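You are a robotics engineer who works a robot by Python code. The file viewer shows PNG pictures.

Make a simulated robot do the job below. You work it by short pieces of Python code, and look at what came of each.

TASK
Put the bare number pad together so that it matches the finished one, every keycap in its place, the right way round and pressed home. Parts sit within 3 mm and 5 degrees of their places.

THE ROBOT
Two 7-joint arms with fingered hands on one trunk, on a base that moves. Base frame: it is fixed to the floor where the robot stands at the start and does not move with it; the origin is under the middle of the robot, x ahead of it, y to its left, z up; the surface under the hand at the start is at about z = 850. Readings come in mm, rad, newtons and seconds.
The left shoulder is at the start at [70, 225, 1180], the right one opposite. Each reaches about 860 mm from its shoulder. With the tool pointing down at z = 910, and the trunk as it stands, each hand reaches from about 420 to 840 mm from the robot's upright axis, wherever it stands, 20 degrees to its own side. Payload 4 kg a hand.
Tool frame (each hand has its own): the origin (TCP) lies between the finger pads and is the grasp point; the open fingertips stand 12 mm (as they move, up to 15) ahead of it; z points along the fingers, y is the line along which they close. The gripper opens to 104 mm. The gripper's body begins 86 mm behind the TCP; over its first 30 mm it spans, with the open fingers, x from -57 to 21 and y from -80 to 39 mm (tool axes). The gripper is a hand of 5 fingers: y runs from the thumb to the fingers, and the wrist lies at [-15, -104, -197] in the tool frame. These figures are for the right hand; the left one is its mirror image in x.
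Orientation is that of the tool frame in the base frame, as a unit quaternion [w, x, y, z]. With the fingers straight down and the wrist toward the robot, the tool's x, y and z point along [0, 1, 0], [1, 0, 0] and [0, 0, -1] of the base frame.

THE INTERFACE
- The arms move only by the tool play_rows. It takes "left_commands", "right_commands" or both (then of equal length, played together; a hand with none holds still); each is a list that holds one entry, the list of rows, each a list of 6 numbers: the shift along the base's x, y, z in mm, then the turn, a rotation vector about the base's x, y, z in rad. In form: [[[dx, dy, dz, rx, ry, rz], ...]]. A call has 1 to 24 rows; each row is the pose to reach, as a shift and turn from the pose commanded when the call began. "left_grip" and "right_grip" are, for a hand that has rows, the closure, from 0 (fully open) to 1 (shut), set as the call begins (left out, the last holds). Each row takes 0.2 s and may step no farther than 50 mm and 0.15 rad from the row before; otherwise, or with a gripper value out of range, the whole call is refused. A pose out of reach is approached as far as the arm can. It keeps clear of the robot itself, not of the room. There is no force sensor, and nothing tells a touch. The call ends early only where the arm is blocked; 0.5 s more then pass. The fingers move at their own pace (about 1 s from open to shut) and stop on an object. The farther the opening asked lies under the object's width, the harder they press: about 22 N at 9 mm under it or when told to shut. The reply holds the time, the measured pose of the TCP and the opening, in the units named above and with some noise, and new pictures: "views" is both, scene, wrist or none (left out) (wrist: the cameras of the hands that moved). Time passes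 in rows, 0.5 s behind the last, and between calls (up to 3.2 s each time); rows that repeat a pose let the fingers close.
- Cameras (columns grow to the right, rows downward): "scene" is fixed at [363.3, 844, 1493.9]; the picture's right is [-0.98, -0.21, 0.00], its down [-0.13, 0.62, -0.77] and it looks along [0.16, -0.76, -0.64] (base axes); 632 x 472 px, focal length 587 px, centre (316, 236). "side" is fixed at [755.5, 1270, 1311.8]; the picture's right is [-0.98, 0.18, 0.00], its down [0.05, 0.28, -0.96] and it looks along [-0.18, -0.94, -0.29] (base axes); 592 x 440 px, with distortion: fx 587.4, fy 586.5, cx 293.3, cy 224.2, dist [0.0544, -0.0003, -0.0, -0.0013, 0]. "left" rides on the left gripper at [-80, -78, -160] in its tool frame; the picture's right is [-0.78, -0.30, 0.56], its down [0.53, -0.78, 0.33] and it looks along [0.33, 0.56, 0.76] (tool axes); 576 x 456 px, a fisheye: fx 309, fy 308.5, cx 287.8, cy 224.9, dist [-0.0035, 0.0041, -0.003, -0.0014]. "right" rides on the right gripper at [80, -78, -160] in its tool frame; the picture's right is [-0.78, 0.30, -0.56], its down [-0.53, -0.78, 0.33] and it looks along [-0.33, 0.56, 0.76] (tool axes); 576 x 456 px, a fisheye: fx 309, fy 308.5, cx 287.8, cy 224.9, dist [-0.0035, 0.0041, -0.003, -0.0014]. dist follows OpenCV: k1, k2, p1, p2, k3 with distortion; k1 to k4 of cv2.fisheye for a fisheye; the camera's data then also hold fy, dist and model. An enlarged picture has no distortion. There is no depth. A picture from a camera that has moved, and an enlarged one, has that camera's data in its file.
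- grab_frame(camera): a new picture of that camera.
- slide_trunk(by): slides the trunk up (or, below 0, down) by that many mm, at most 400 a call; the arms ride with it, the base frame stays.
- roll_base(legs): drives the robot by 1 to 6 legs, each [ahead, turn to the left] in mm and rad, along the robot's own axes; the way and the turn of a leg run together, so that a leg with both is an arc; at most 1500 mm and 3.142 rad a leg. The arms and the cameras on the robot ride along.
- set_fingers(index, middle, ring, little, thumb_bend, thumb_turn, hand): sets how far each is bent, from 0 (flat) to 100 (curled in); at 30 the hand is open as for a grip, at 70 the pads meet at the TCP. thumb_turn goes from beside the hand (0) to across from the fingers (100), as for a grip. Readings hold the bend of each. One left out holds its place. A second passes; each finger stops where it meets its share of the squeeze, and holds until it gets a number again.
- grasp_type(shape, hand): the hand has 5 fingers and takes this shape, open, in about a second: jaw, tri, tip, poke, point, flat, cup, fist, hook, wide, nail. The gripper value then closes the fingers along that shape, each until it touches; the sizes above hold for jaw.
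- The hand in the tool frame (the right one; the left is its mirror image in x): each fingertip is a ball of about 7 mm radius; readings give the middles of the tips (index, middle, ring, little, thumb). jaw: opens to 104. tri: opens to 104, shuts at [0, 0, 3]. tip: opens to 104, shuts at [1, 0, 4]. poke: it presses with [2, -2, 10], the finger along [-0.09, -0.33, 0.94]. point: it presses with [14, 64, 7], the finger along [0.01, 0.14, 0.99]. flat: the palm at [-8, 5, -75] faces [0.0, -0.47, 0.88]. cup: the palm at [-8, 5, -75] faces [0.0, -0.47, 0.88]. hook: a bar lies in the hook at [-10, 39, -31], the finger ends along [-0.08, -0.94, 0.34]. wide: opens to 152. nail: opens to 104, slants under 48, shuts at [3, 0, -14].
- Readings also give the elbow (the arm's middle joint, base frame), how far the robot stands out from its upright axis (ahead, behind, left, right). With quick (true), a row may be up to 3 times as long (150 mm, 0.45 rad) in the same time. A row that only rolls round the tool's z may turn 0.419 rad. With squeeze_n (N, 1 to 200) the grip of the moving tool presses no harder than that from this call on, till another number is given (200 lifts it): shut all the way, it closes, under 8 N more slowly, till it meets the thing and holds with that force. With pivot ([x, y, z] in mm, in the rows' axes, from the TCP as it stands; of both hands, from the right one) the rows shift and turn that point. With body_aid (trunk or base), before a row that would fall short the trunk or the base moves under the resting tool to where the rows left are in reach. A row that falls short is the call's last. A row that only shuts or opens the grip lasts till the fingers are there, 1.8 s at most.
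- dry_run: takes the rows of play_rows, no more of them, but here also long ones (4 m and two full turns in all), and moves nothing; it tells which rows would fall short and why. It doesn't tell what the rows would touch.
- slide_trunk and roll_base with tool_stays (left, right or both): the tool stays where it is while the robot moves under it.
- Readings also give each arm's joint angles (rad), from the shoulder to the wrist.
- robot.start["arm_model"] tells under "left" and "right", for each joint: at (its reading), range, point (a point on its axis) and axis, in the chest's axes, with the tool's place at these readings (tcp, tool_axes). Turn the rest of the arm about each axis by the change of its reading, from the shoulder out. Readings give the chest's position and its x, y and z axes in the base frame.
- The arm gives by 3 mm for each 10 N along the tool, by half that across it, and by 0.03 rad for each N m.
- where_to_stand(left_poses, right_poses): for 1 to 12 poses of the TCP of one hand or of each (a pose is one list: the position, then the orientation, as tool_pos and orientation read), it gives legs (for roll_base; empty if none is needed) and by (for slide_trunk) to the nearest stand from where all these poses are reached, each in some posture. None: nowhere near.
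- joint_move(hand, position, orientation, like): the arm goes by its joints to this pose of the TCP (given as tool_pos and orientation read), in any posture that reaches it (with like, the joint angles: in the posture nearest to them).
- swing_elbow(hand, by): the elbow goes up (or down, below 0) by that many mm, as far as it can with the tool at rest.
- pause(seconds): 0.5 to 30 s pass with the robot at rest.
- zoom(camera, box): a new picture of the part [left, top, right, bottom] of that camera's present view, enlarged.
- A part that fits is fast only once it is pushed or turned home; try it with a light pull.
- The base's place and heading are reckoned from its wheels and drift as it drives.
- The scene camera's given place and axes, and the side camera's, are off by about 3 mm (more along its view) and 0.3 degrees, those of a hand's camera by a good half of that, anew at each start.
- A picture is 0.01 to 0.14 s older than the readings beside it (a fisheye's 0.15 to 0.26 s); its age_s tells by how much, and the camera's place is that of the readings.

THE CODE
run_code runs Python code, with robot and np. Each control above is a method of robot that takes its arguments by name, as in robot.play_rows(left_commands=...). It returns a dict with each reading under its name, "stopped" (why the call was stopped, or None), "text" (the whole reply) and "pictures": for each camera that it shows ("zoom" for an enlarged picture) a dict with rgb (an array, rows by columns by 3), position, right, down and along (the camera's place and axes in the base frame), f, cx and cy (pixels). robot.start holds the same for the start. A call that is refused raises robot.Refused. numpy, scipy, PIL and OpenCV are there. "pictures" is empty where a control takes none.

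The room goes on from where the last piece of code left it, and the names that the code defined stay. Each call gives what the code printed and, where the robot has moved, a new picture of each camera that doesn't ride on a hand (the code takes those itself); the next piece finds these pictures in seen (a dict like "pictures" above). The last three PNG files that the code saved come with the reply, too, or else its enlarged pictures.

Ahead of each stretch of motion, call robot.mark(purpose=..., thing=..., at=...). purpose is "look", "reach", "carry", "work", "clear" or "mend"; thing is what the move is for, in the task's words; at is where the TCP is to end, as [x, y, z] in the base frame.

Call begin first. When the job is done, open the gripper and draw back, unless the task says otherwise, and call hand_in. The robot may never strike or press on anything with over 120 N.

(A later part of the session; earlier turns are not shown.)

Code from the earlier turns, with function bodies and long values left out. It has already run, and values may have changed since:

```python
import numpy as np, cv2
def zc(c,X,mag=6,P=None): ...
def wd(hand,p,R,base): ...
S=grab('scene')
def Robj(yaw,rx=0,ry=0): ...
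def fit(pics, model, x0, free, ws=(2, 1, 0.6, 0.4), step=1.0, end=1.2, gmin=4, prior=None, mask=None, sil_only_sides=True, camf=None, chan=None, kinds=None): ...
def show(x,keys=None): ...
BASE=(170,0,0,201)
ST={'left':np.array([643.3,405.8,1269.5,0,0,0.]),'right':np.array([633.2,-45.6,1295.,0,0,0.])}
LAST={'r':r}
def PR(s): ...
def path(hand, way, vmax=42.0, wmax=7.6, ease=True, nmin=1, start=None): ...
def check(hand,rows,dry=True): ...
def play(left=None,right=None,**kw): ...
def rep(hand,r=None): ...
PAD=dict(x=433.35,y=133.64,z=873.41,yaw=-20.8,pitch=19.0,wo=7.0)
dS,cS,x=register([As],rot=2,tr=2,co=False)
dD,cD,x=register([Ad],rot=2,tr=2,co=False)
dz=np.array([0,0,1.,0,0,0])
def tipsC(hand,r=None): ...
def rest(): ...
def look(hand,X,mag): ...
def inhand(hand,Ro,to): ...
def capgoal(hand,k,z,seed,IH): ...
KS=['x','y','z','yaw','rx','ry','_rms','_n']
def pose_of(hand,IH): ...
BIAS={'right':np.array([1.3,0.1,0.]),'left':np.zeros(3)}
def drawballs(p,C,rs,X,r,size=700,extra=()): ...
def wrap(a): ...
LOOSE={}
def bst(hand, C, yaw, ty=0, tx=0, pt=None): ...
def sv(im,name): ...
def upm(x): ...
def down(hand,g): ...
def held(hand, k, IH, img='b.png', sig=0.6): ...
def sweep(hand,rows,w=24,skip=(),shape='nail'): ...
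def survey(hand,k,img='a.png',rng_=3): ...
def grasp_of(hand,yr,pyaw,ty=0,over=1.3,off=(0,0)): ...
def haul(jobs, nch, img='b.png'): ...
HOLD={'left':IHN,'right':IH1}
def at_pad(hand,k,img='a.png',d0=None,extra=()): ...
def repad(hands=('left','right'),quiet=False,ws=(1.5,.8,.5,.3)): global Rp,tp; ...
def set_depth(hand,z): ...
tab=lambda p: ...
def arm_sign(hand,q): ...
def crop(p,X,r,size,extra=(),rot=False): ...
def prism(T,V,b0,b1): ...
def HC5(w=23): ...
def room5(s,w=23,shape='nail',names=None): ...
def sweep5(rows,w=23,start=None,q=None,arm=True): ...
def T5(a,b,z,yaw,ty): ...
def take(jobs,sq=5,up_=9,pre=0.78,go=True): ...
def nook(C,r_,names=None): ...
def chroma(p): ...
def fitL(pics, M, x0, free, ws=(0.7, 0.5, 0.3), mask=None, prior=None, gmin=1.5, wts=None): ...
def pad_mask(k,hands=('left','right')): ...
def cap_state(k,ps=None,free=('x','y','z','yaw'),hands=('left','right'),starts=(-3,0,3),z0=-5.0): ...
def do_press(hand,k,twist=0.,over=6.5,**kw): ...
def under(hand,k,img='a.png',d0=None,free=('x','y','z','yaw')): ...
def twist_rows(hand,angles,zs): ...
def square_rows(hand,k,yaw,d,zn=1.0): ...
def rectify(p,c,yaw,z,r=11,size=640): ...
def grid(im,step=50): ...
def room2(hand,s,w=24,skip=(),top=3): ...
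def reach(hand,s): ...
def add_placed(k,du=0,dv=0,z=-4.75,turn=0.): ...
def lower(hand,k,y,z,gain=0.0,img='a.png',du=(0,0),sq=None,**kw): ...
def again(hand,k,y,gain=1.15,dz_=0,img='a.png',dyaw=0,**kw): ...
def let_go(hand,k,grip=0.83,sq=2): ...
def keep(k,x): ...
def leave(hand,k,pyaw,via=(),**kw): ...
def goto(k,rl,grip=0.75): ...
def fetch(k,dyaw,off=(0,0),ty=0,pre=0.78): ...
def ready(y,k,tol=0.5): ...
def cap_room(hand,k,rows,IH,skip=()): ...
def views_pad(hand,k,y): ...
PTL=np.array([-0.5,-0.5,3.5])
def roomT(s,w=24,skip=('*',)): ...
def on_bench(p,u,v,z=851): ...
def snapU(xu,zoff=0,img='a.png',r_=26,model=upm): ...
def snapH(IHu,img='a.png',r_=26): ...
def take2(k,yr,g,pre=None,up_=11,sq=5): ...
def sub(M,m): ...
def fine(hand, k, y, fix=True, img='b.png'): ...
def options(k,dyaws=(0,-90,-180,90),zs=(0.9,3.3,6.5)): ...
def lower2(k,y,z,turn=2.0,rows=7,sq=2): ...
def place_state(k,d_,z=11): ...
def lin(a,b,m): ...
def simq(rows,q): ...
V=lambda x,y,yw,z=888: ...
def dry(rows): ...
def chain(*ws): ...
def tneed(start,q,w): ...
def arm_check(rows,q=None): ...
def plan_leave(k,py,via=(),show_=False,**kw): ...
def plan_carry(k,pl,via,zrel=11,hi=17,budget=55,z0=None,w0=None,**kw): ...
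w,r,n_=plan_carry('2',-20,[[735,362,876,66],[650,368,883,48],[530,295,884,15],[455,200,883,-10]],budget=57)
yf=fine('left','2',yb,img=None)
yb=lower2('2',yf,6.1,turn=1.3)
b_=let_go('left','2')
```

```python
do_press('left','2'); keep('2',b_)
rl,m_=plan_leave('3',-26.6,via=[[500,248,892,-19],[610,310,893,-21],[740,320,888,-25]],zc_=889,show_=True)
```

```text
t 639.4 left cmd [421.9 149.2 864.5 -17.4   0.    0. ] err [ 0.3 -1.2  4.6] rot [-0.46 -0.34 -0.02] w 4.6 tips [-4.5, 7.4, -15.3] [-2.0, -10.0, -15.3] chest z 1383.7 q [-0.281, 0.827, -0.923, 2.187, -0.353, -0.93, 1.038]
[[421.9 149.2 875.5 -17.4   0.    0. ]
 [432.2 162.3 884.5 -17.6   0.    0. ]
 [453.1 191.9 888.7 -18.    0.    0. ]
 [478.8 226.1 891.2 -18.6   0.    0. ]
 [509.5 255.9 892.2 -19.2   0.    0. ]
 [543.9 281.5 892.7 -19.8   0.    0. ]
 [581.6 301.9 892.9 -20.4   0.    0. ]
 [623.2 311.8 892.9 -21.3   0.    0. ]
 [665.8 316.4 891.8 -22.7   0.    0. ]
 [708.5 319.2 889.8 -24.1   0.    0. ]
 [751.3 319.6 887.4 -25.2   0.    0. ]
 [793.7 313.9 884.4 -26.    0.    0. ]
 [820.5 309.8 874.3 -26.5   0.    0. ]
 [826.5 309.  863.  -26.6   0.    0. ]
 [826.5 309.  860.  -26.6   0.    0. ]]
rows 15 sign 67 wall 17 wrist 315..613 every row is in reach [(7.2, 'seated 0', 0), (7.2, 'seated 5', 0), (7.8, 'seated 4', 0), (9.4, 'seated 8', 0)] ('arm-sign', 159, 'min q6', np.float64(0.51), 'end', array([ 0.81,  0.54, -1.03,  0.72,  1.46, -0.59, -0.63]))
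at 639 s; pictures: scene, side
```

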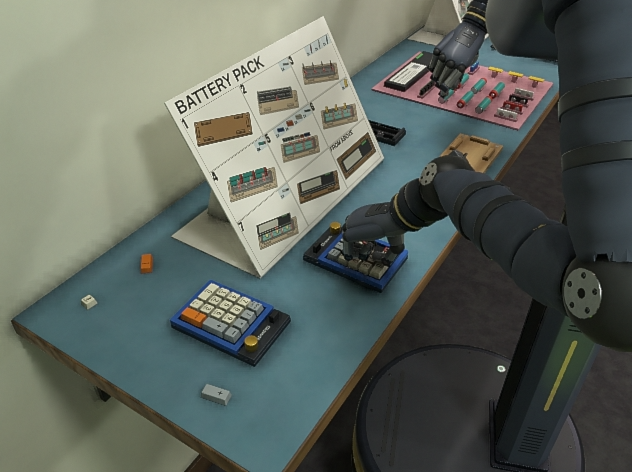

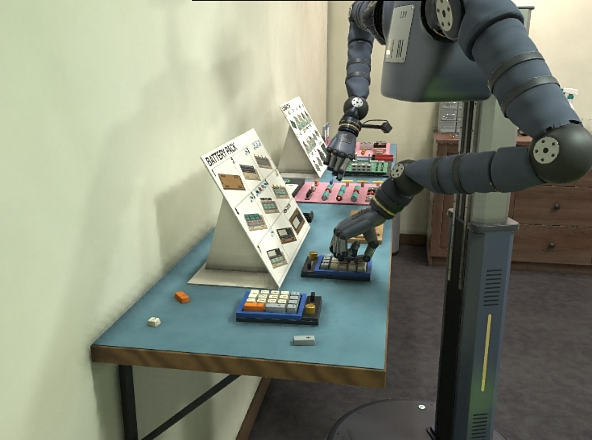

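```python
rl,m_=plan_leave('3',-26.6,via=[[500,248,892,-19],[610,310,893,-21],[740,320,888,-25]],zc_=889,vmax=39)
goto('3',rl,grip=0.77)
yr=survey('left','3',img='b.png'); py=ST['left'][3]+wrap(yr['yaw']+90-ST['left'][3]); g=grasp_of('left',yr,py,over=2.8); print(g.round(1),(g-ST['left']).round(1),room2('left',g,w=24,skip=('3',)))
```

```text
rows 17 sign 66 wall 17 wrist 315..613 every row is in reach [(7.0, 'seated 0', 0), (7.0, 'seated 5', 0), (8.0, 'seated 4', 0), (9.4, 'seated 8', 0)] ('arm-sign', 159, 'min q6', np.float64(0.51), 'end', array([ 0.82,  0.54, -1.04,  0.72,  1.47, -0.58, -0.62]))
t 643.6 left cmd [826.5 309.  860.  -26.6   0.    0. ] err [-0.7 -1.2  1.1] rot [-0.2  -0.12 -0.06] w 26.4 tips [-2.3, 20.4, -12.9] [-2.3, -20.6, -14.4] chest z 1382.9 q [0.822, 0.55, -1.072, 0.724, 1.503, -0.567, -0.63]
3 {'x': 827.61, 'y': 313.16, 'yaw': -118.1, '_rms': 0.05, '_n': [75]} free z 849.17 0.061
fixed cameras {'x': 825.49, 'y': 309.43, 'z': 850.58, 'yaw': -116.65} -> hand {'x': 828.3, 'y': 313.34, 'z': 850.3, 'yaw': -118.39} legend points 302
[829.4 312.8 840.  -28.4   0.    0. ] [  2.9   3.8 -20.   -1.8   0.    0. ] [(13.1, 'wall'), (89.8, 'Enter'), (93.7, 'sign')]
at 644 s; pictures: scene, side, b.png
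```

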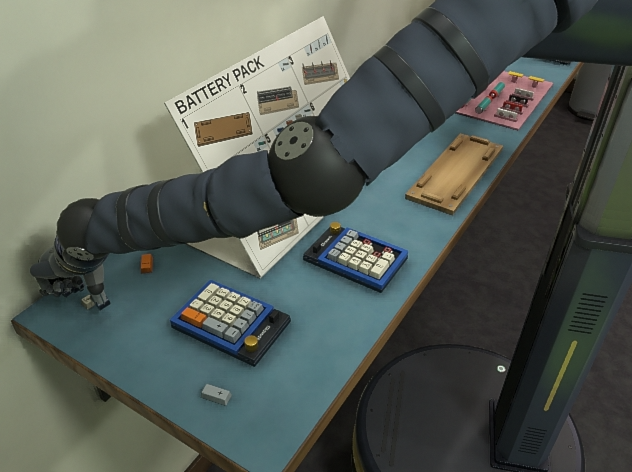

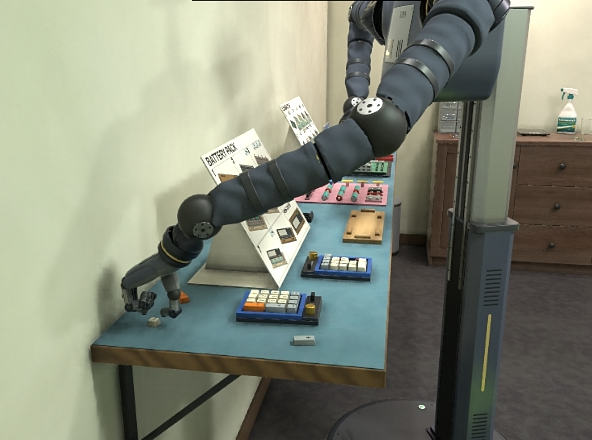

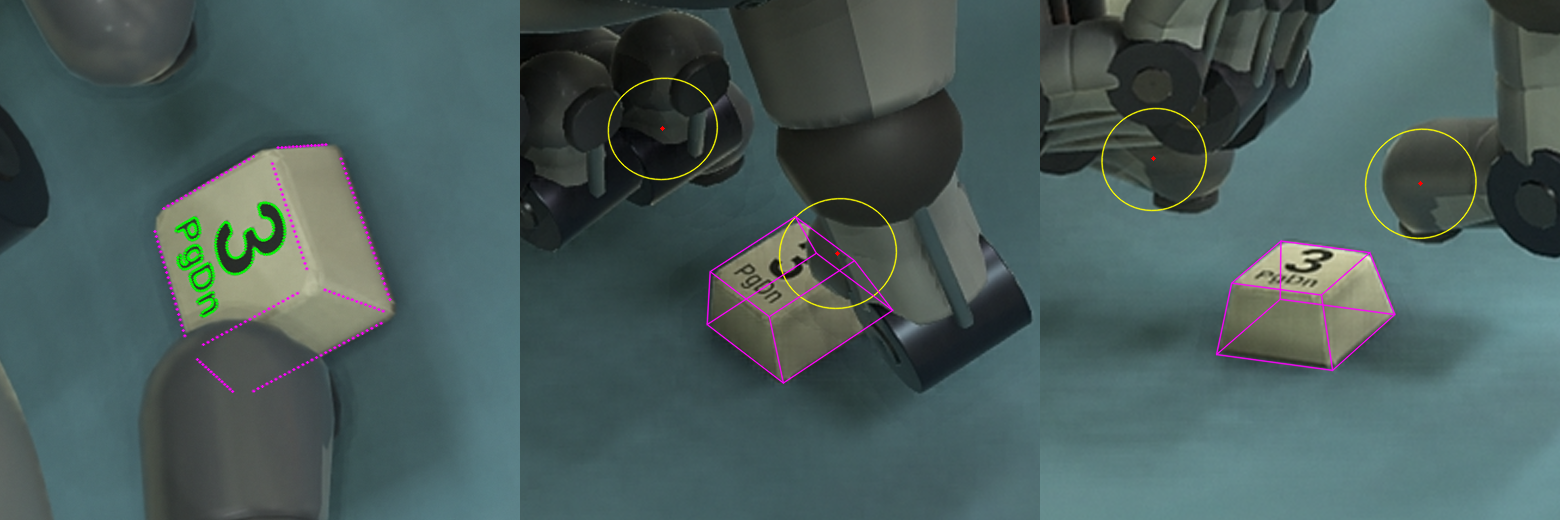

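```python
g=take2('3',yr,g); set_depth('left',-6.0)
q_=np.array(LAST['r']['left_joint angles']); s_=ST['left'].copy(); pl=capgoal('left','3',PAD['z']+11,[70,0,0],HOLD['left']); D_=pl[3]-s_[3]
for fr in ((.03,.1,.3),(.1,.3,.6),(.25,.5,.8),(.45,.75,.92),(.7,.95,1.0),(-.1,-.1,.2)):
    w=[np.r_[xy,z_,s_[3]+D_*b,0,0] for xy,b,z_ in zip(([720,330],[580,310],[465,215]),fr,(878,884,883))]+[pl]; print(fr,tneed(s_,q_,w))
```

```text
t 644.8 left cmd [829.4 312.8 840.  -28.4   0.    0. ] err [-1.1 -0.7  2.7] rot [-0.14 -0.22  0.09] w 24.1 tips [-3.7, 18.1, -14.7] [-2.3, -20.6, -14.4] chest z 1383.0 q [0.827, 0.459, -0.991, 0.529, 1.609, -0.59, -0.88]
t 645.8 left cmd [829.4 312.8 840.  -28.4   0.    0. ] err [-0.9 -2.1  3. ] rot [-0.14 -0.22  0.24] w 14.3 tips [-2.7, 13.1, -13.6] [-2.2, -15.6, -14.5] chest z 1382.7 q [0.827, 0.463, -0.993, 0.534, 1.607, -0.59, -0.874]
gripped 39 {'x': 827.27, 'y': 313.52, 'z': 848.8, 'yaw': -118.36, 'rx': -0.12, 'ry': -0.85, '_rms': 0.02, '_n': [388]} [-3.23 -1.79 -6.8 ]
t 646.8 left cmd [829.4 312.8 851.  -28.4   0.    0. ] err [-1.3 -0.5  1. ] rot [-0.1  -0.06  0.24] w 13.2 tips [-4.5, 13.5, -13.9] [-2.8, -14.9, -14.4] chest z 1383.3 q [0.826, 0.501, -1.016, 0.611, 1.571, -0.593, -0.794]
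held 40 {'x': 827.09, 'y': 313.06, 'z': 859.19, 'yaw': -119.06, 'rx': 0.6, 'ry': -2.77, '_rms': 0.03, '_n': [390]} [-3.71 -1.73 -6.19] w 13.2
[-3.39 -1.42 -5.6 ]
(0.03, 0.1, 0.3) (np.float64(28.6), array([ 296.,  120., 1716.]), np.float64(0.48), np.float64(0.26), array([-0.47, -0.  , -0.65,  2.  , -0.92, -1.75,  1.74]))
(0.1, 0.3, 0.6) (np.float64(28.2), array([ 302., -215., 1695.]), np.float64(0.51), np.float64(0.12), array([-0.36,  0.13, -0.78,  2.  , -0.77, -1.89,  1.87]))
(0.25, 0.5, 0.8) (np.float64(27.9), array([ 135., -463., 1672.]), np.float64(0.51), np.float64(0.01), array([-0.24,  0.23, -0.91,  2.  , -0.63, -1.99,  2.  ]))
(0.45, 0.75, 0.92) (np.float64(26.8), array([ -52., -678., 1609.]), np.float64(0.51), np.float64(-0.06), array([-0.13,  0.31, -1.03,  2.  , -0.5 , -2.07,  2.13]))
(0.7, 0.95, 1.0) (np.float64(26.6), array([-168., -818., 1593.]), np.float64(0.5), np.float64(-0.1), array([-0.04,  0.35, -1.13,  2.  , -0.39, -2.11,  2.23]))
(-0.1, -0.1, 0.2) (np.float64(30.5), array([  39.,  339., 1830.]), np.float64(0.37), np.float64(0.22), array([-0.59, -0.18, -0.51,  2.  , -1.06, -1.56,  1.62]))
at 647 s; pictures: scene, side, a.png
```

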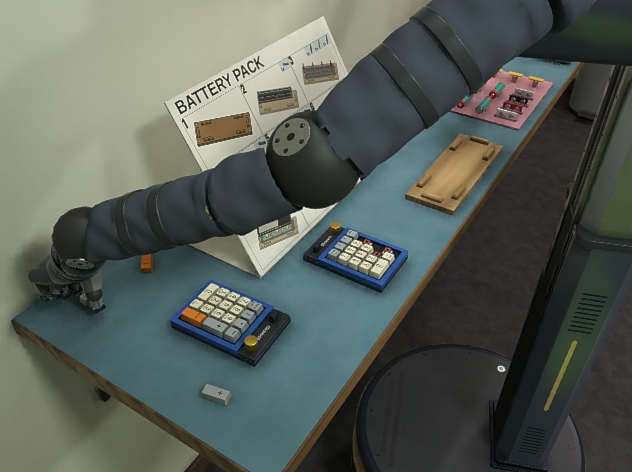

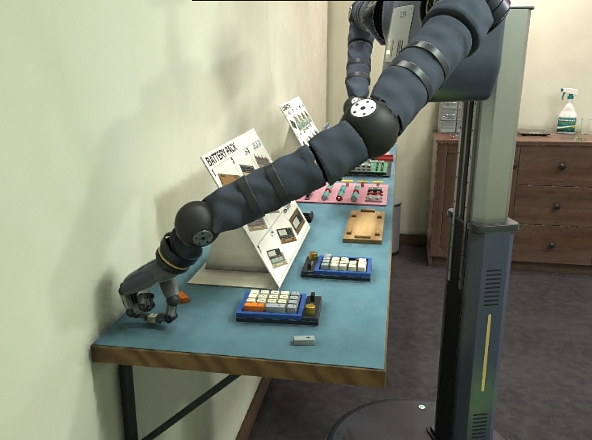

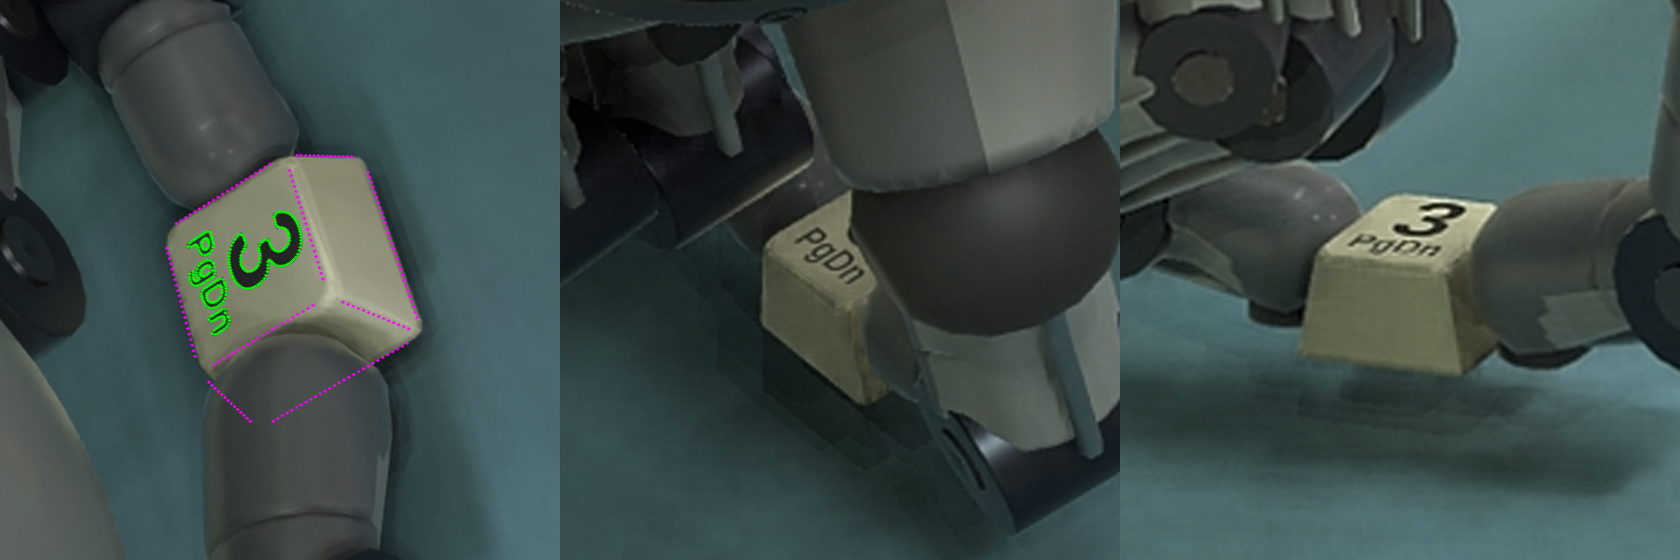

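```python
via=[[*xy,z_,s_[3]+D_*b] for xy,b,z_ in zip(([720,322],[580,300],[462,210]),(.05,.18,.48),(881,884,883))]
w,r,n_=plan_carry('3',70,via,budget=66); print(np.array(w).round(1))
```

```text
gentle: rows 154 in 7 calls; bias [10.  0. 57.]
rows 154 sign 70 wall 16 wrist 325..621 every row is in reach ('arm-sign', 163, 'min q6', np.float64(0.51), 'end', array([-0.39,  0.09, -0.73,  2.  , -0.82, -1.85,  1.82]))
[(4.6, 'seated 2', 153), (9.2, 'seated 1', 153), (9.9, 'seated 5', 153), (10.1, 'pad keys', 153)] [(5.2, 'seated 6', 153), (5.4, 'seated 2', 153), (5.5, 'seated 5', 153), (6.9, 'seated .', 153)]
[[815.4 314.  869.  -28.    0.    0. ]
 [720.  322.  881.  -23.4  -0.    0. ]
 [580.  300.  884.  -10.6  -0.    0. ]
 [462.  210.  883.   19.1  -0.    0. ]
 [415.7 138.3 881.   66.1  -0.    0. ]
 [411.4 131.6 876.   70.5  -0.    0. ]]
at 647 s; pictures: scene, side
```

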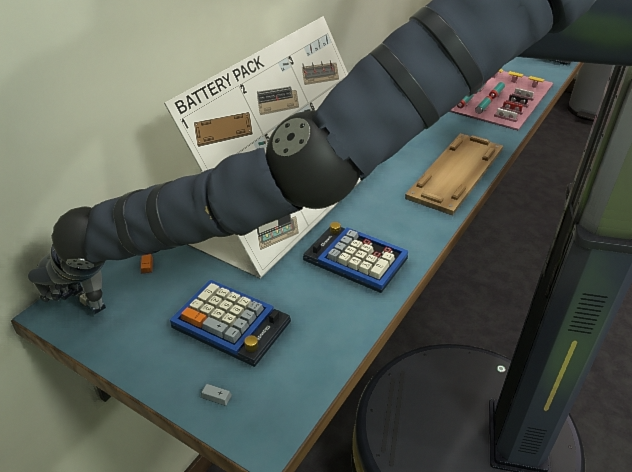

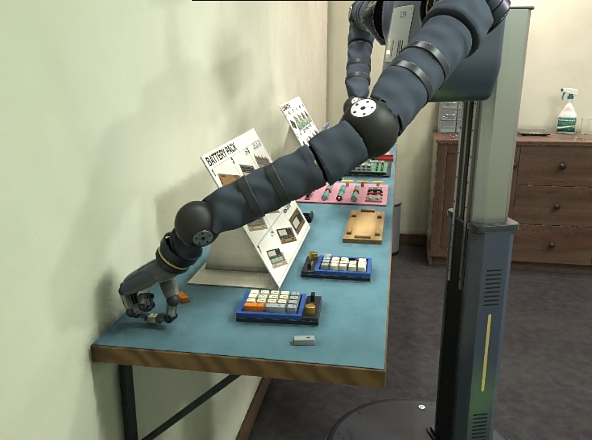

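```python
w,r,n_=plan_carry('3',70,via,budget=79); parts=np.array_split(r,n_); robot.mark(purpose='carry',thing='keycap 3',at=[float(v) for v in r[-1][:3]])
def shotH(): y0=pose_of('left',HOLD['left']); X=np.array([y0['x'],y0['y'],y0['z']+6]); return drawballs(look('left',X,6),[],[],X,20,size=380)
ims=[shotH()]
for p_ in parts[:3]:
    play(left=p_); ims.append(shotH()); sc,J=held('left','3',HOLD['left'],img=None); rep('left')
    if LAST['r']['left_grip_width']<11: break
sv(np.hstack(ims),'a.png')
```

```text
gentle: rows 132 in 6 calls; bias [12.  0. 66.]
rows 132 sign 70 wall 17 wrist 325..621 every row is in reach ('arm-sign', 163, 'min q6', np.float64(0.51), 'end', array([-0.39,  0.09, -0.73,  2.  , -0.82, -1.85,  1.82]))
[(4.6, 'seated 2', 131), (9.2, 'seated 1', 131), (9.9, 'seated 5', 131), (10.1, 'pad keys', 131)] [(5.2, 'seated 6', 131), (5.4, 'seated 2', 131), (5.5, 'seated 5', 131), (6.9, 'seated .', 131)]
held 33 {'x': 737.91, 'y': 321.22, 'z': 888.7, 'yaw': -113.19, 'rx': 0.28, 'ry': 2.09, '_rms': 0.02, '_n': [374]} [-3.89 -1.92 -6.73] w 13.9
t 651.5 left cmd [740.3 321.3 880.  -24.6  -0.    0. ] err [-1.7 -2.1  1. ] rot [-0.06  0.1  -0.04] w 13.9 tips [-3.0, 12.7, -13.7] [-2.9, -15.1, -15.1] chest z 1383.2 q [0.689, 0.883, -1.166, 1.297, 1.168, -0.496, -0.061]
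held 1 {'x': 631.33, 'y': 306.12, 'z': 926.96, 'yaw': -103.85, 'rx': -31.0, 'ry': 39.29, '_rms': 0.05, '_n': [69]} [-17.54 -14.39 -41.87] w 0.0
t 656.2 left cmd [649.5 315.6 883.1 -18.2  -0.    0. ] err [-1.7 -0.4 -0.2] rot [ 0.07 -0.09 -0.15] w 0.0 tips [-3.7, 4.7, -12.9] [-1.8, -6.8, -15.7] chest z 1382.5 q [0.407, 1.061, -1.033, 1.681, 0.635, -0.52, 0.532]
at 656 s; pictures: scene, side, a.png
```

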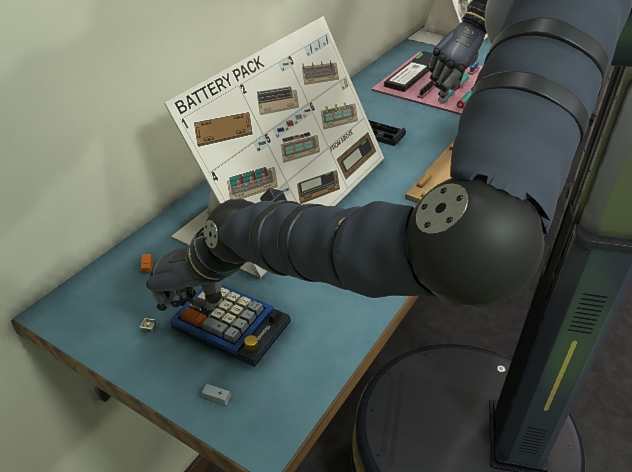

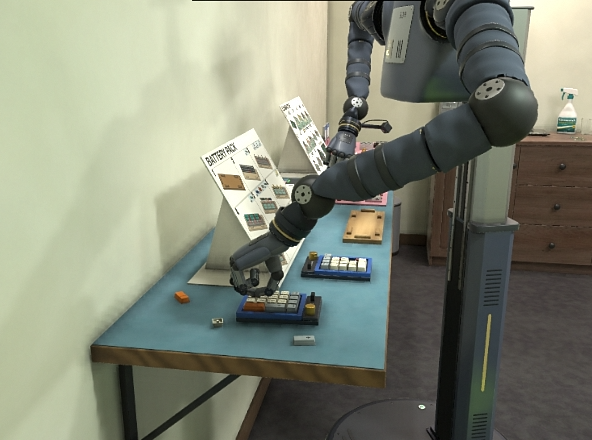

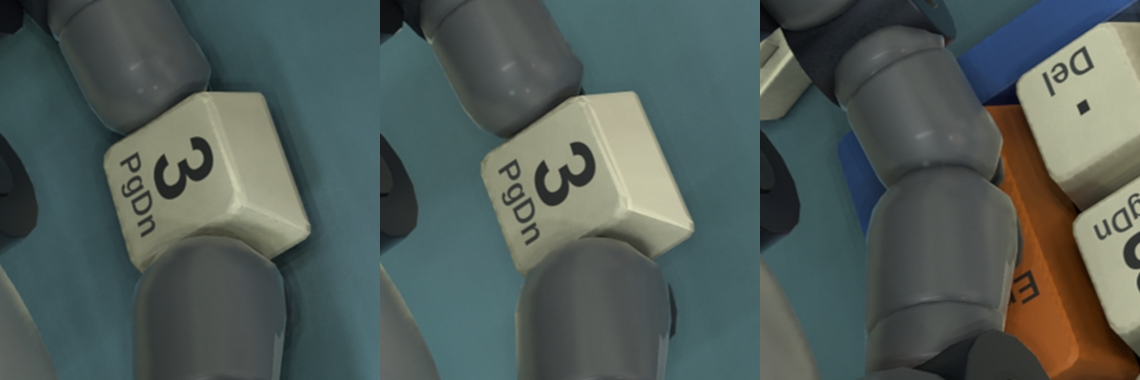

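```python
X=on_bench(S,147,325,856); print(X); ps=[cS(zc('scene',X,6)),cD(zc('side',X,6))]
sv(np.hstack([crop(p,X,30,600) for p in ps]),'a.png')
```

```text
[719.73904453 333.94546766 856.        ]
at 656 s; pictures: a.png
```

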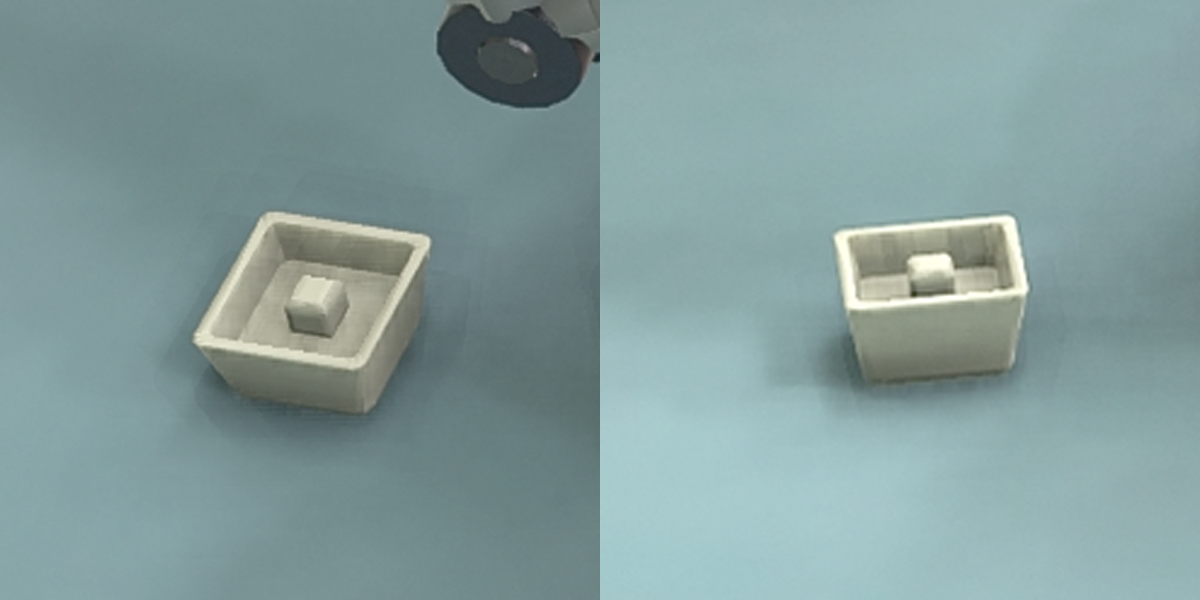

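```python
best=None
for yw in (-12,-5,2):
  for dx_ in (-1.5,1.5):
    y=fit(ps,upm,dict(x=X[0]+dx_,y=X[1],z=850.85,yaw=yw),['x','y','yaw'],ws=(3,2,1.2,.7,.4),gmin=2,step=.6,end=1.6); print(show(y,KS[:4]),y.get('_rms'))
US={kk:y[kk] for kk in ('x','y','z','yaw')}; LOOSE['3'].update(US)
sv(np.hstack([drawballs(p,[],[],X,22,size=520,extra=[upm(US)]) for p in ps]),'a.png')
q0=np.array(LAST['r']['left_joint angles']); lim=np.array(robot.start['arm_model']['left']['range'])
for yw in US['yaw']+np.array([0,-90,90]):
  for ty_ in (46,40,-33,-39):
    s=bst('left',[US['x'],US['y'],859.3],yw,ty_,0,PTL); Q_=simq(lin(ST['left'],s,20),q0); q=Q_[-1]; print(round(yw),ty_,roomT(s,30,skip=('3',)),q.round(2),round(wd('left',*PR(s),BASE)),arm_sign('left',q),round(np.minimum(q-lim[:,0],lim[:,1]-q).min(),2))
```

```text
{'x': 716.49, 'y': 336.27, 'z': 850.85, 'yaw': 0.27} 0.21689578864224288
{'x': 719.15, 'y': 336.38, 'z': 850.85, 'yaw': -0.83} 0.21684536509411653
{'x': 716.49, 'y': 336.27, 'z': 850.85, 'yaw': 0.27} 0.21688173294584362
{'x': 719.16, 'y': 336.36, 'z': 850.85, 'yaw': -0.69} 0.20631502627527393
{'x': 716.49, 'y': 336.27, 'z': 850.85, 'yaw': 0.27} 0.21688244147839755
{'x': 719.22, 'y': 336.34, 'z': 850.85, 'yaw': 0.02} 0.2181319675585471
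0 46 [(-11.6, 'sign'), (-2.3, 'fin frame'), (5.5, 'fin keys')] [ 0.49  0.53 -1.06  1.33 -0.3  -1.3   0.77] 529 9 0.71
0 40 [(-15.0, 'sign'), (-2.4, 'fin frame'), (5.8, 'fin keys')] [ 0.48  0.58 -1.03  1.38 -0.22 -1.24  0.78] 519 22 0.77
0 -33 [(4.6, 'fin frame'), (11.0, 'bench'), (20.6, 'fin keys')] [ 0.42  0.84 -0.81  1.07  1.99 -0.5  -0.44] 571 232 0.87
0 -39 [(4.9, 'fin frame'), (9.6, 'bench'), (21.1, 'fin keys')] [ 0.4   0.78 -0.72  0.96  2.13 -0.62 -0.59] 586 244 0.74
-90 46 [(8.7, 'bench'), (11.1, 'fin keys'), (12.2, 'fin frame')] [ 0.93  0.96 -1.88  1.2   0.49  0.46 -0.38] 551 216 0.69
-90 40 [(9.6, 'bench'), (16.0, 'fin frame'), (16.7, 'fin keys')] [ 1.2   0.87 -2.32  1.19  0.78  0.52 -0.39] 552 217 0.24
-90 -33 [(11.0, 'bench'), (30.5, 'fin frame'), (42.8, 'fin keys')] [ 0.98  0.46 -1.11  0.34  1.77 -1.75 -1.59] 734 195 0.26
-90 -39 [(9.6, 'bench'), (30.5, 'fin frame'), (40.9, 'wall')] [ 0.97  0.48 -1.06  0.4   1.73 -1.82 -1.49] 754 198 0.18
90 46 [(-33.1, 'wall'), (8.7, 'bench'), (30.7, 'fin frame')] [ 1.08 -0.04 -0.75 -0.15  0.01 -1.67  1.4 ] 717 17 -0.18
90 40 [(-26.7, 'wall'), (9.6, 'bench'), (30.6, 'fin frame')] [ 0.89  0.11 -0.71  0.36  0.01 -1.86  1.47] 696 24 0.14
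90 -33 [(-3.5, 'fin keys'), (1.2, 'fin frame'), (11.0, 'bench')] [ 0.14  0.31 -0.38  1.43 -0.5  -1.27  2.27] 509 40 0.71
90 -39 [(-6.4, 'fin keys'), (-5.4, 'fin frame'), (9.6, 'bench')] [ 0.08  0.25 -0.3   1.44 -0.62 -1.15  2.33] 508 45 0.66
at 656 s; pictures: a.png
```

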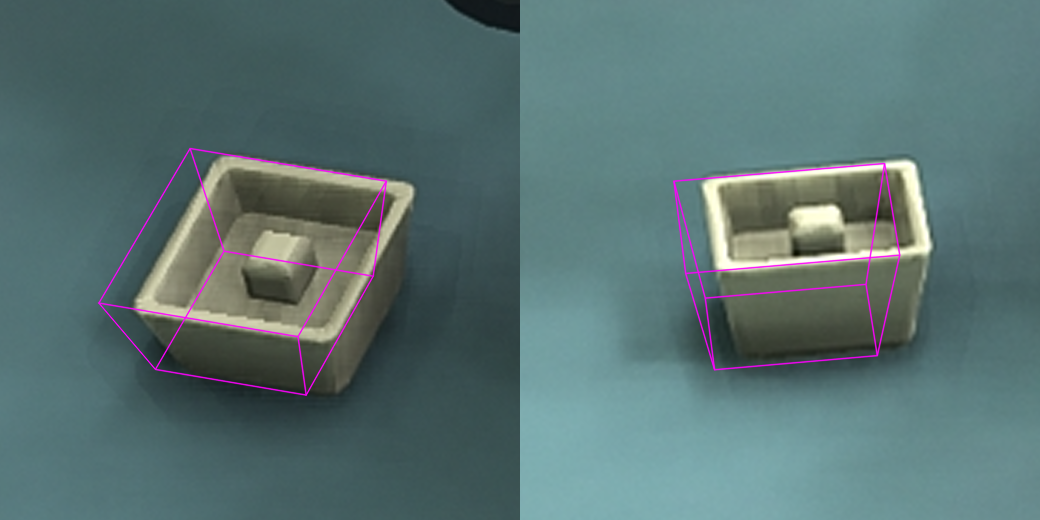

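```python
y=fit(ps,upm,dict(x=716.5,y=336.3,z=850.85,yaw=0),['x','y','z','yaw'],ws=(1.2,.7,.4),gmin=2,step=.6,end=1.6); print(show(y,KS[:4])); y=fit(ps,upm,dict(y,z=850.7),['x','y','yaw'],ws=(.7,.4),gmin=2,step=.6,end=1.6)
US={kk:y[kk] for kk in ('x','y','z','yaw')}; LOOSE['3'].update(US); print(US)
sv(np.hstack([drawballs(p,[],[],X,22,size=520,extra=[upm(US)]) for p in ps]),'a.png')
for yw in (0,-3,-6): print(yw,roomT(bst('left',[US['x'],US['y'],859.3],yw,-36,0,PTL),27,skip=('3',)))
hv=bst('left',[US['x'],US['y'],898],-3,-36,0,PTL); rl=path('left',[np.r_[680,328,893,-11,-16,0],hv],wmax=8); print(len(rl),check('left',rl),sweep('left',rl,w=40),arm_check(rl),roomT(hv,104,skip=()))
c0=np.array([US['x'],US['y'],866.5]); gl=bst('left',c0,-3,-36,0,PTL); qg=simq(lin(ST['left'],gl,20),q0)[-1]
def wayroll(pts): return [bst('left',p_[:3],p_[3],p_[4],0,PTL) for p_ in pts]
WAY=wayroll([[706,346,884,-3,-33],[660,365,893,0,-24],[560,365,897,6,-2],[485,328,884,12,26],[470,302,866,15,41],[470,300,859.6,15,43]]); print(tneed(gl,qg,WAY))
rr=path('left',WAY,start=gl,vmax=12,wmax=4); print(min(roomT(s,16,skip=('3',))[0] for s in rr),check('left',rr,dry=False),arm_check(rr,qg))
```

```text
{'x': 716.56, 'y': 335.97, 'z': 850.47, 'yaw': 0.45}
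{'x': np.float64(716.5182924973353), 'y': np.float64(336.15869336909225), 'z': 850.7, 'yaw': np.float64(0.459892856060963)}
0 [(3.8, 'fin frame'), (10.7, 'bench'), (19.8, 'fin keys')]
-3 [(4.6, 'fin frame'), (10.7, 'bench'), (20.9, 'fin keys')]
-6 [(5.3, 'fin frame'), (10.7, 'bench'), (21.8, 'fin keys')]
7 rows 7 sign 112 wall 140 wrist 464..559 | every row is in reach [(12.4, 'fin keys', 0), (21.6, 'fin frame', 0), (38.0, 'fin knob', 0), (38.6, '3', 2)] ('arm-sign', 190, 'min q6', np.float64(0.4), 'end', array([ 0.41,  0.89, -0.75,  1.14,  2.  , -0.6 , -0.42])) [(14.8, 'fin keys'), (20.9, 'fin frame'), (49.4, 'bench')]
(np.float64(25.7), array([ 340., -457., 1542.]), np.float64(0.25), np.float64(0.28), array([-0.13,  0.55, -0.86,  1.89, -0.64, -1.73,  0.93]))
(7.2, 'fin knob') rows 29 sign 92 wall 142 wrist 344..574 ('arm-sign', 169, 'min q6', np.float64(0.25), 'end', array([-0.13,  0.56, -0.87,  1.89, -0.63, -1.73,  0.94]))
at 656 s; pictures: scene, side, a.png
```

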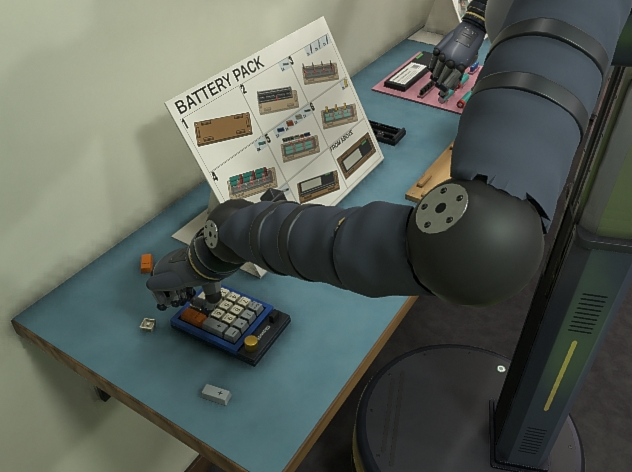

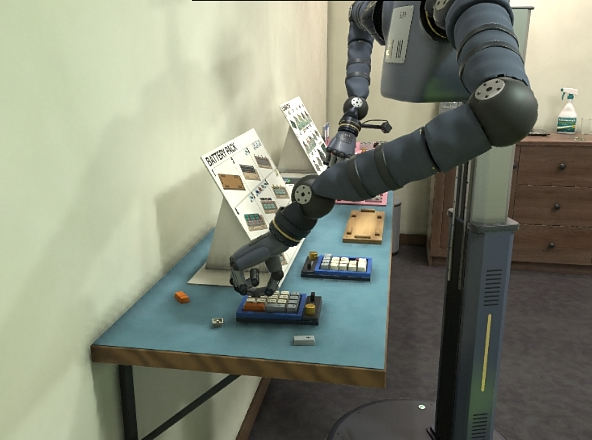

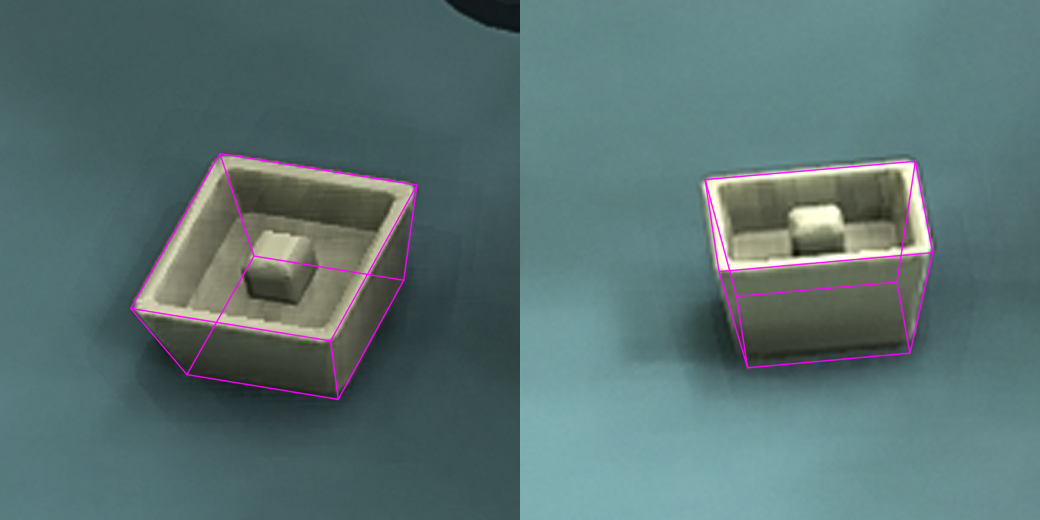

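```python
for nm,(tys,yws) in {'even':((-33,-22,0,24),(-3,0,6,12)),'late':((-36,-36,-30,0),(-3,0,6,12)),'early':((-25,0,25,40),(-3,0,6,12)),'late yaw30':((-36,-34,-20,10),(2,15,28,28)),'even yaw-':((-33,-22,0,24),(-3,-8,-15,-20))}.items():
    ye=15 if nm!='even yaw-' else -20
    pts=[[708,352,874,yws[0],tys[0]],[660,388,877,yws[1],tys[1]],[560,402,878,yws[2],tys[2]],[485,362,874,yws[3],tys[3]],[468,312,865,ye,41],[468,309,859.6,ye,43]]
    WAY=wayroll(pts); rr=path('left',WAY,start=gl,vmax=12,wmax=4); print(nm,tneed(gl,qg,WAY),min(roomT(s,16,skip=('3',))[0] for s in rr[2:]),tab(pts[3][:2]))
```

```text
even (np.float64(26.7), array([ 213., -541., 1603.]), np.float64(0.24), np.float64(0.34), array([-0.21,  0.53, -0.77,  1.9 , -0.69, -1.67,  0.88])) (9.5, 'bench') [320.4 513.4]
late (np.float64(13.5), array([154., 986., 810.]), np.float64(0.01), np.float64(-0.07), array([ 0.11,  0.7 , -1.19,  1.9 ,  2.72,  1.84, -1.98])) (9.5, 'bench') [320.4 513.4]
early (np.float64(22.6), array([-139., -486., 1356.]), np.float64(0.35), np.float64(0.21), array([-0.01,  0.65, -1.03,  1.9 , -0.52, -1.79,  1.06])) (9.5, 'bench') [320.4 513.4]
late yaw30 (np.float64(13.3), array([-984., 1188.,  799.]), np.float64(0.0), np.float64(-0.27), array([ 0.59,  0.73, -1.8 ,  1.9 ,  3.1 ,  1.93, -1.58])) (9.5, 'bench') [320.4 513.4]
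even yaw- (np.float64(18.3), array([ -66., -407., 1100.]), np.float64(0.24), np.float64(0.42), array([-0.58,  0.59, -0.49,  2.01, -0.87, -0.97,  0.58])) (9.5, 'bench') [320.4 513.4]
at 656 s; pictures: none, as the robot has not moved
```

```python
robot.mark(purpose='mend',thing='keycap 3',at=[float(v) for v in hv[:3]])
play(left=rl,left_grip=0.5,squeeze_n=200); LAST['r']=robot.grasp_type(shape='tip',hand='left'); rep('left')
h2=bst('left',[US['x']+1.5,US['y']+1.5,875],-3,-36,0,PTL); play(left=[hv+(h2-hv)*f for f in (0.02,0.08,0.25,0.55,0.85,1)],left_grip=0.73); rest(); rep('left')
X=np.array([US['x'],US['y'],858.]); Cz=look('left',X,5); T=tipsC('left')
xu=fit([Cz],upm,dict(US,x=US['x']+1.5,y=US['y']+1.5),['x','y','yaw'],ws=(3,2,1.2,.7,.4),gmin=2,step=.6,end=1.6); print(show(xu,KS[:4]))
sv(np.hstack([drawballs(Cz,T[[0,4]],[7,7.4],X,30,size=560,extra=[upm(xu)])]+[drawballs(p,T[[0,4]],[7,7.4],X+[0,0,6],36,size=560,extra=[upm(US)]) for p in (cS(zc('scene',X,6)),cD(zc('side',X,6)))]),'a.png')
```

```text
t 659.0 left cmd [716.1 335.9 898.5  -3.  -36.    0. ] err [ 0.9 -1.9  1.3] rot [-0.03 -0.05 -0.05] w 93.8 tips [0.6, 58.2, 1.4] [-1.4, -59.1, 2.6] chest z 1382.5 q [0.457, 0.92, -0.855, 1.148, 2.094, -0.56, -0.45]
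t 662.5 left cmd [717.6 337.4 875.5  -3.  -36.    0. ] err [-1.1 -1.3  1.4] rot [-0.03 -0.05 -0.05] w 27.9 tips [-1.0, 19.7, 4.3] [-0.3, -21.5, 3.3] chest z 1382.5 q [0.442, 0.855, -0.819, 1.052, 2.112, -0.586, -0.538]
{'x': 718.43, 'y': 339.4, 'z': 850.7, 'yaw': 1.28}
at 663 s; pictures: scene, side, a.png
```

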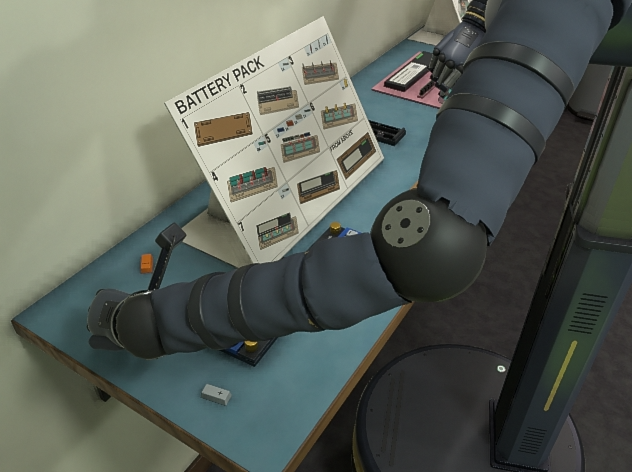

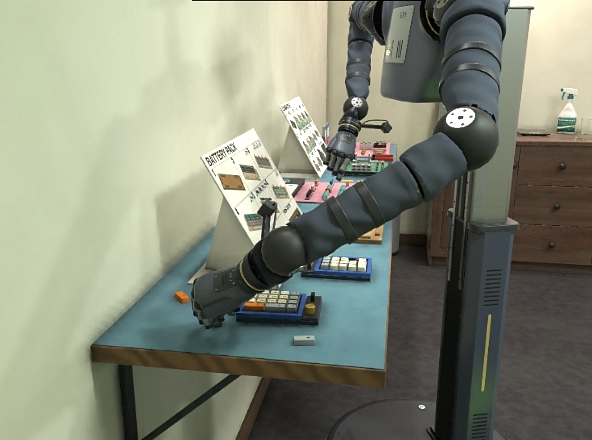

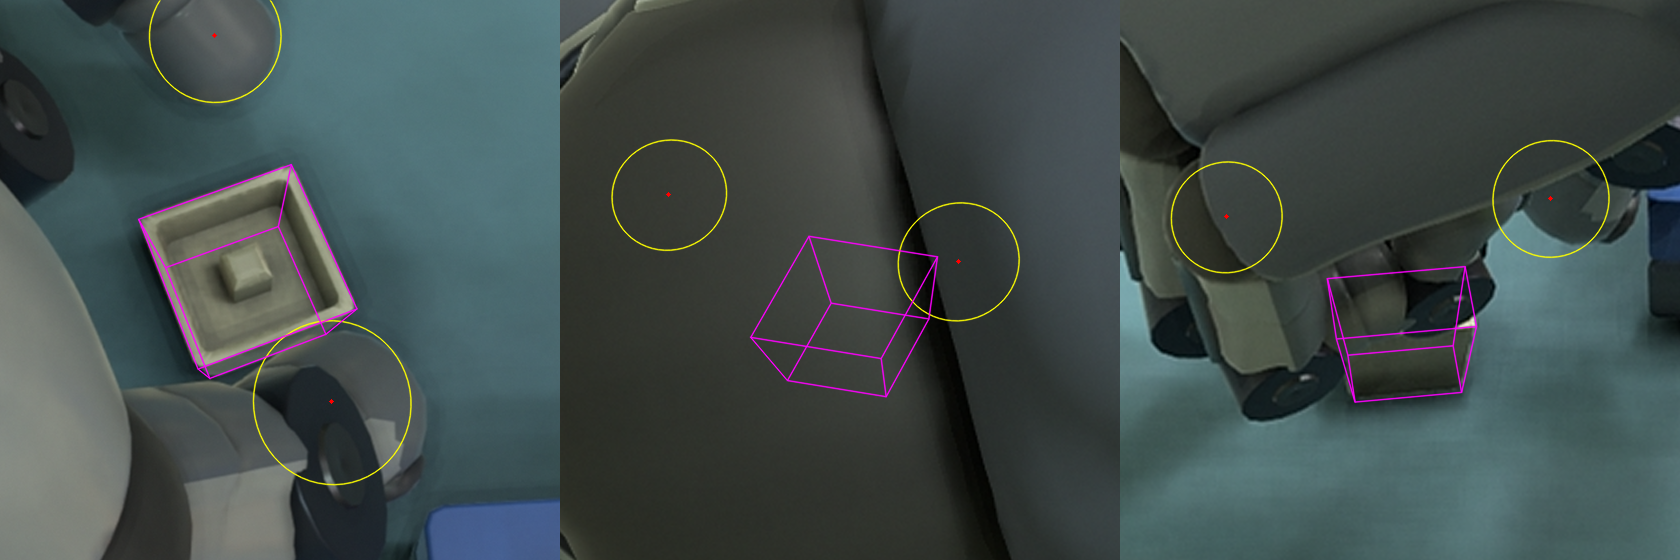

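```python
c0=np.array([719.2,339.3,857.8]); g=bst('left',c0,-1,-36,0,PTL); robot.mark(purpose='mend',thing='keycap 3',at=[float(v) for v in g[:3]])
play(left=down('left',g)); rep('left'); play(left=[g]*4,left_grip=1.0,squeeze_n=5); rep('left')
Cz=look('left',X,5); xu2=fit([Cz],upm,dict(xu,z=848.5,x=xu['x']+1),['x','y','yaw'],ws=(2,1.2,.7,.4),gmin=2,step=.6,end=1.6); print(show(xu2,KS[:4])); snapU(xu2,img='b.png')
IHu=inhand('left',Robj(xu2['yaw']),np.array([xu2['x'],xu2['y'],xu2['z']]))
play(left=[g+3.5*dz,g+9*dz]); rep('left'); _=snapH(IHu)
```

```text
t 663.6 left cmd [718.7 339.1 858.3  -1.  -36.    0. ] err [-0.  -0.8  3.8] rot [-0.33 -0.17  0.2 ] w 28.4 tips [-0.7, 19.8, 4.1] [-1.1, -23.0, 2.5] chest z 1383.6 q [0.429, 0.813, -0.794, 0.991, 2.122, -0.574, -0.571]
t 664.9 left cmd [718.7 339.1 858.3  -1.  -36.    0. ] err [ 0.1 -0.9  3.8] rot [-0.26 -0.09  0.18] w 11.3 tips [-1.0, 11.5, 4.6] [-1.5, -16.8, 3.9] chest z 1383.5 q [0.431, 0.813, -0.794, 0.991, 2.121, -0.574, -0.569]
{'x': 718.54, 'y': 339.01, 'z': 848.5, 'yaw': 1.56}
t 665.9 left cmd [718.7 339.1 867.3  -1.  -36.    0. ] err [-0.7 -2.8  0.7] rot [-0.18 -0.07 -0.  ] w 11.3 tips [-1.2, 12.8, 3.6] [-0.3, -16.7, 3.6] chest z 1383.8 q [0.447, 0.843, -0.846, 1.025, 2.154, -0.548, -0.557]
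at 666 s; pictures: scene, side, b.png, a.png
```

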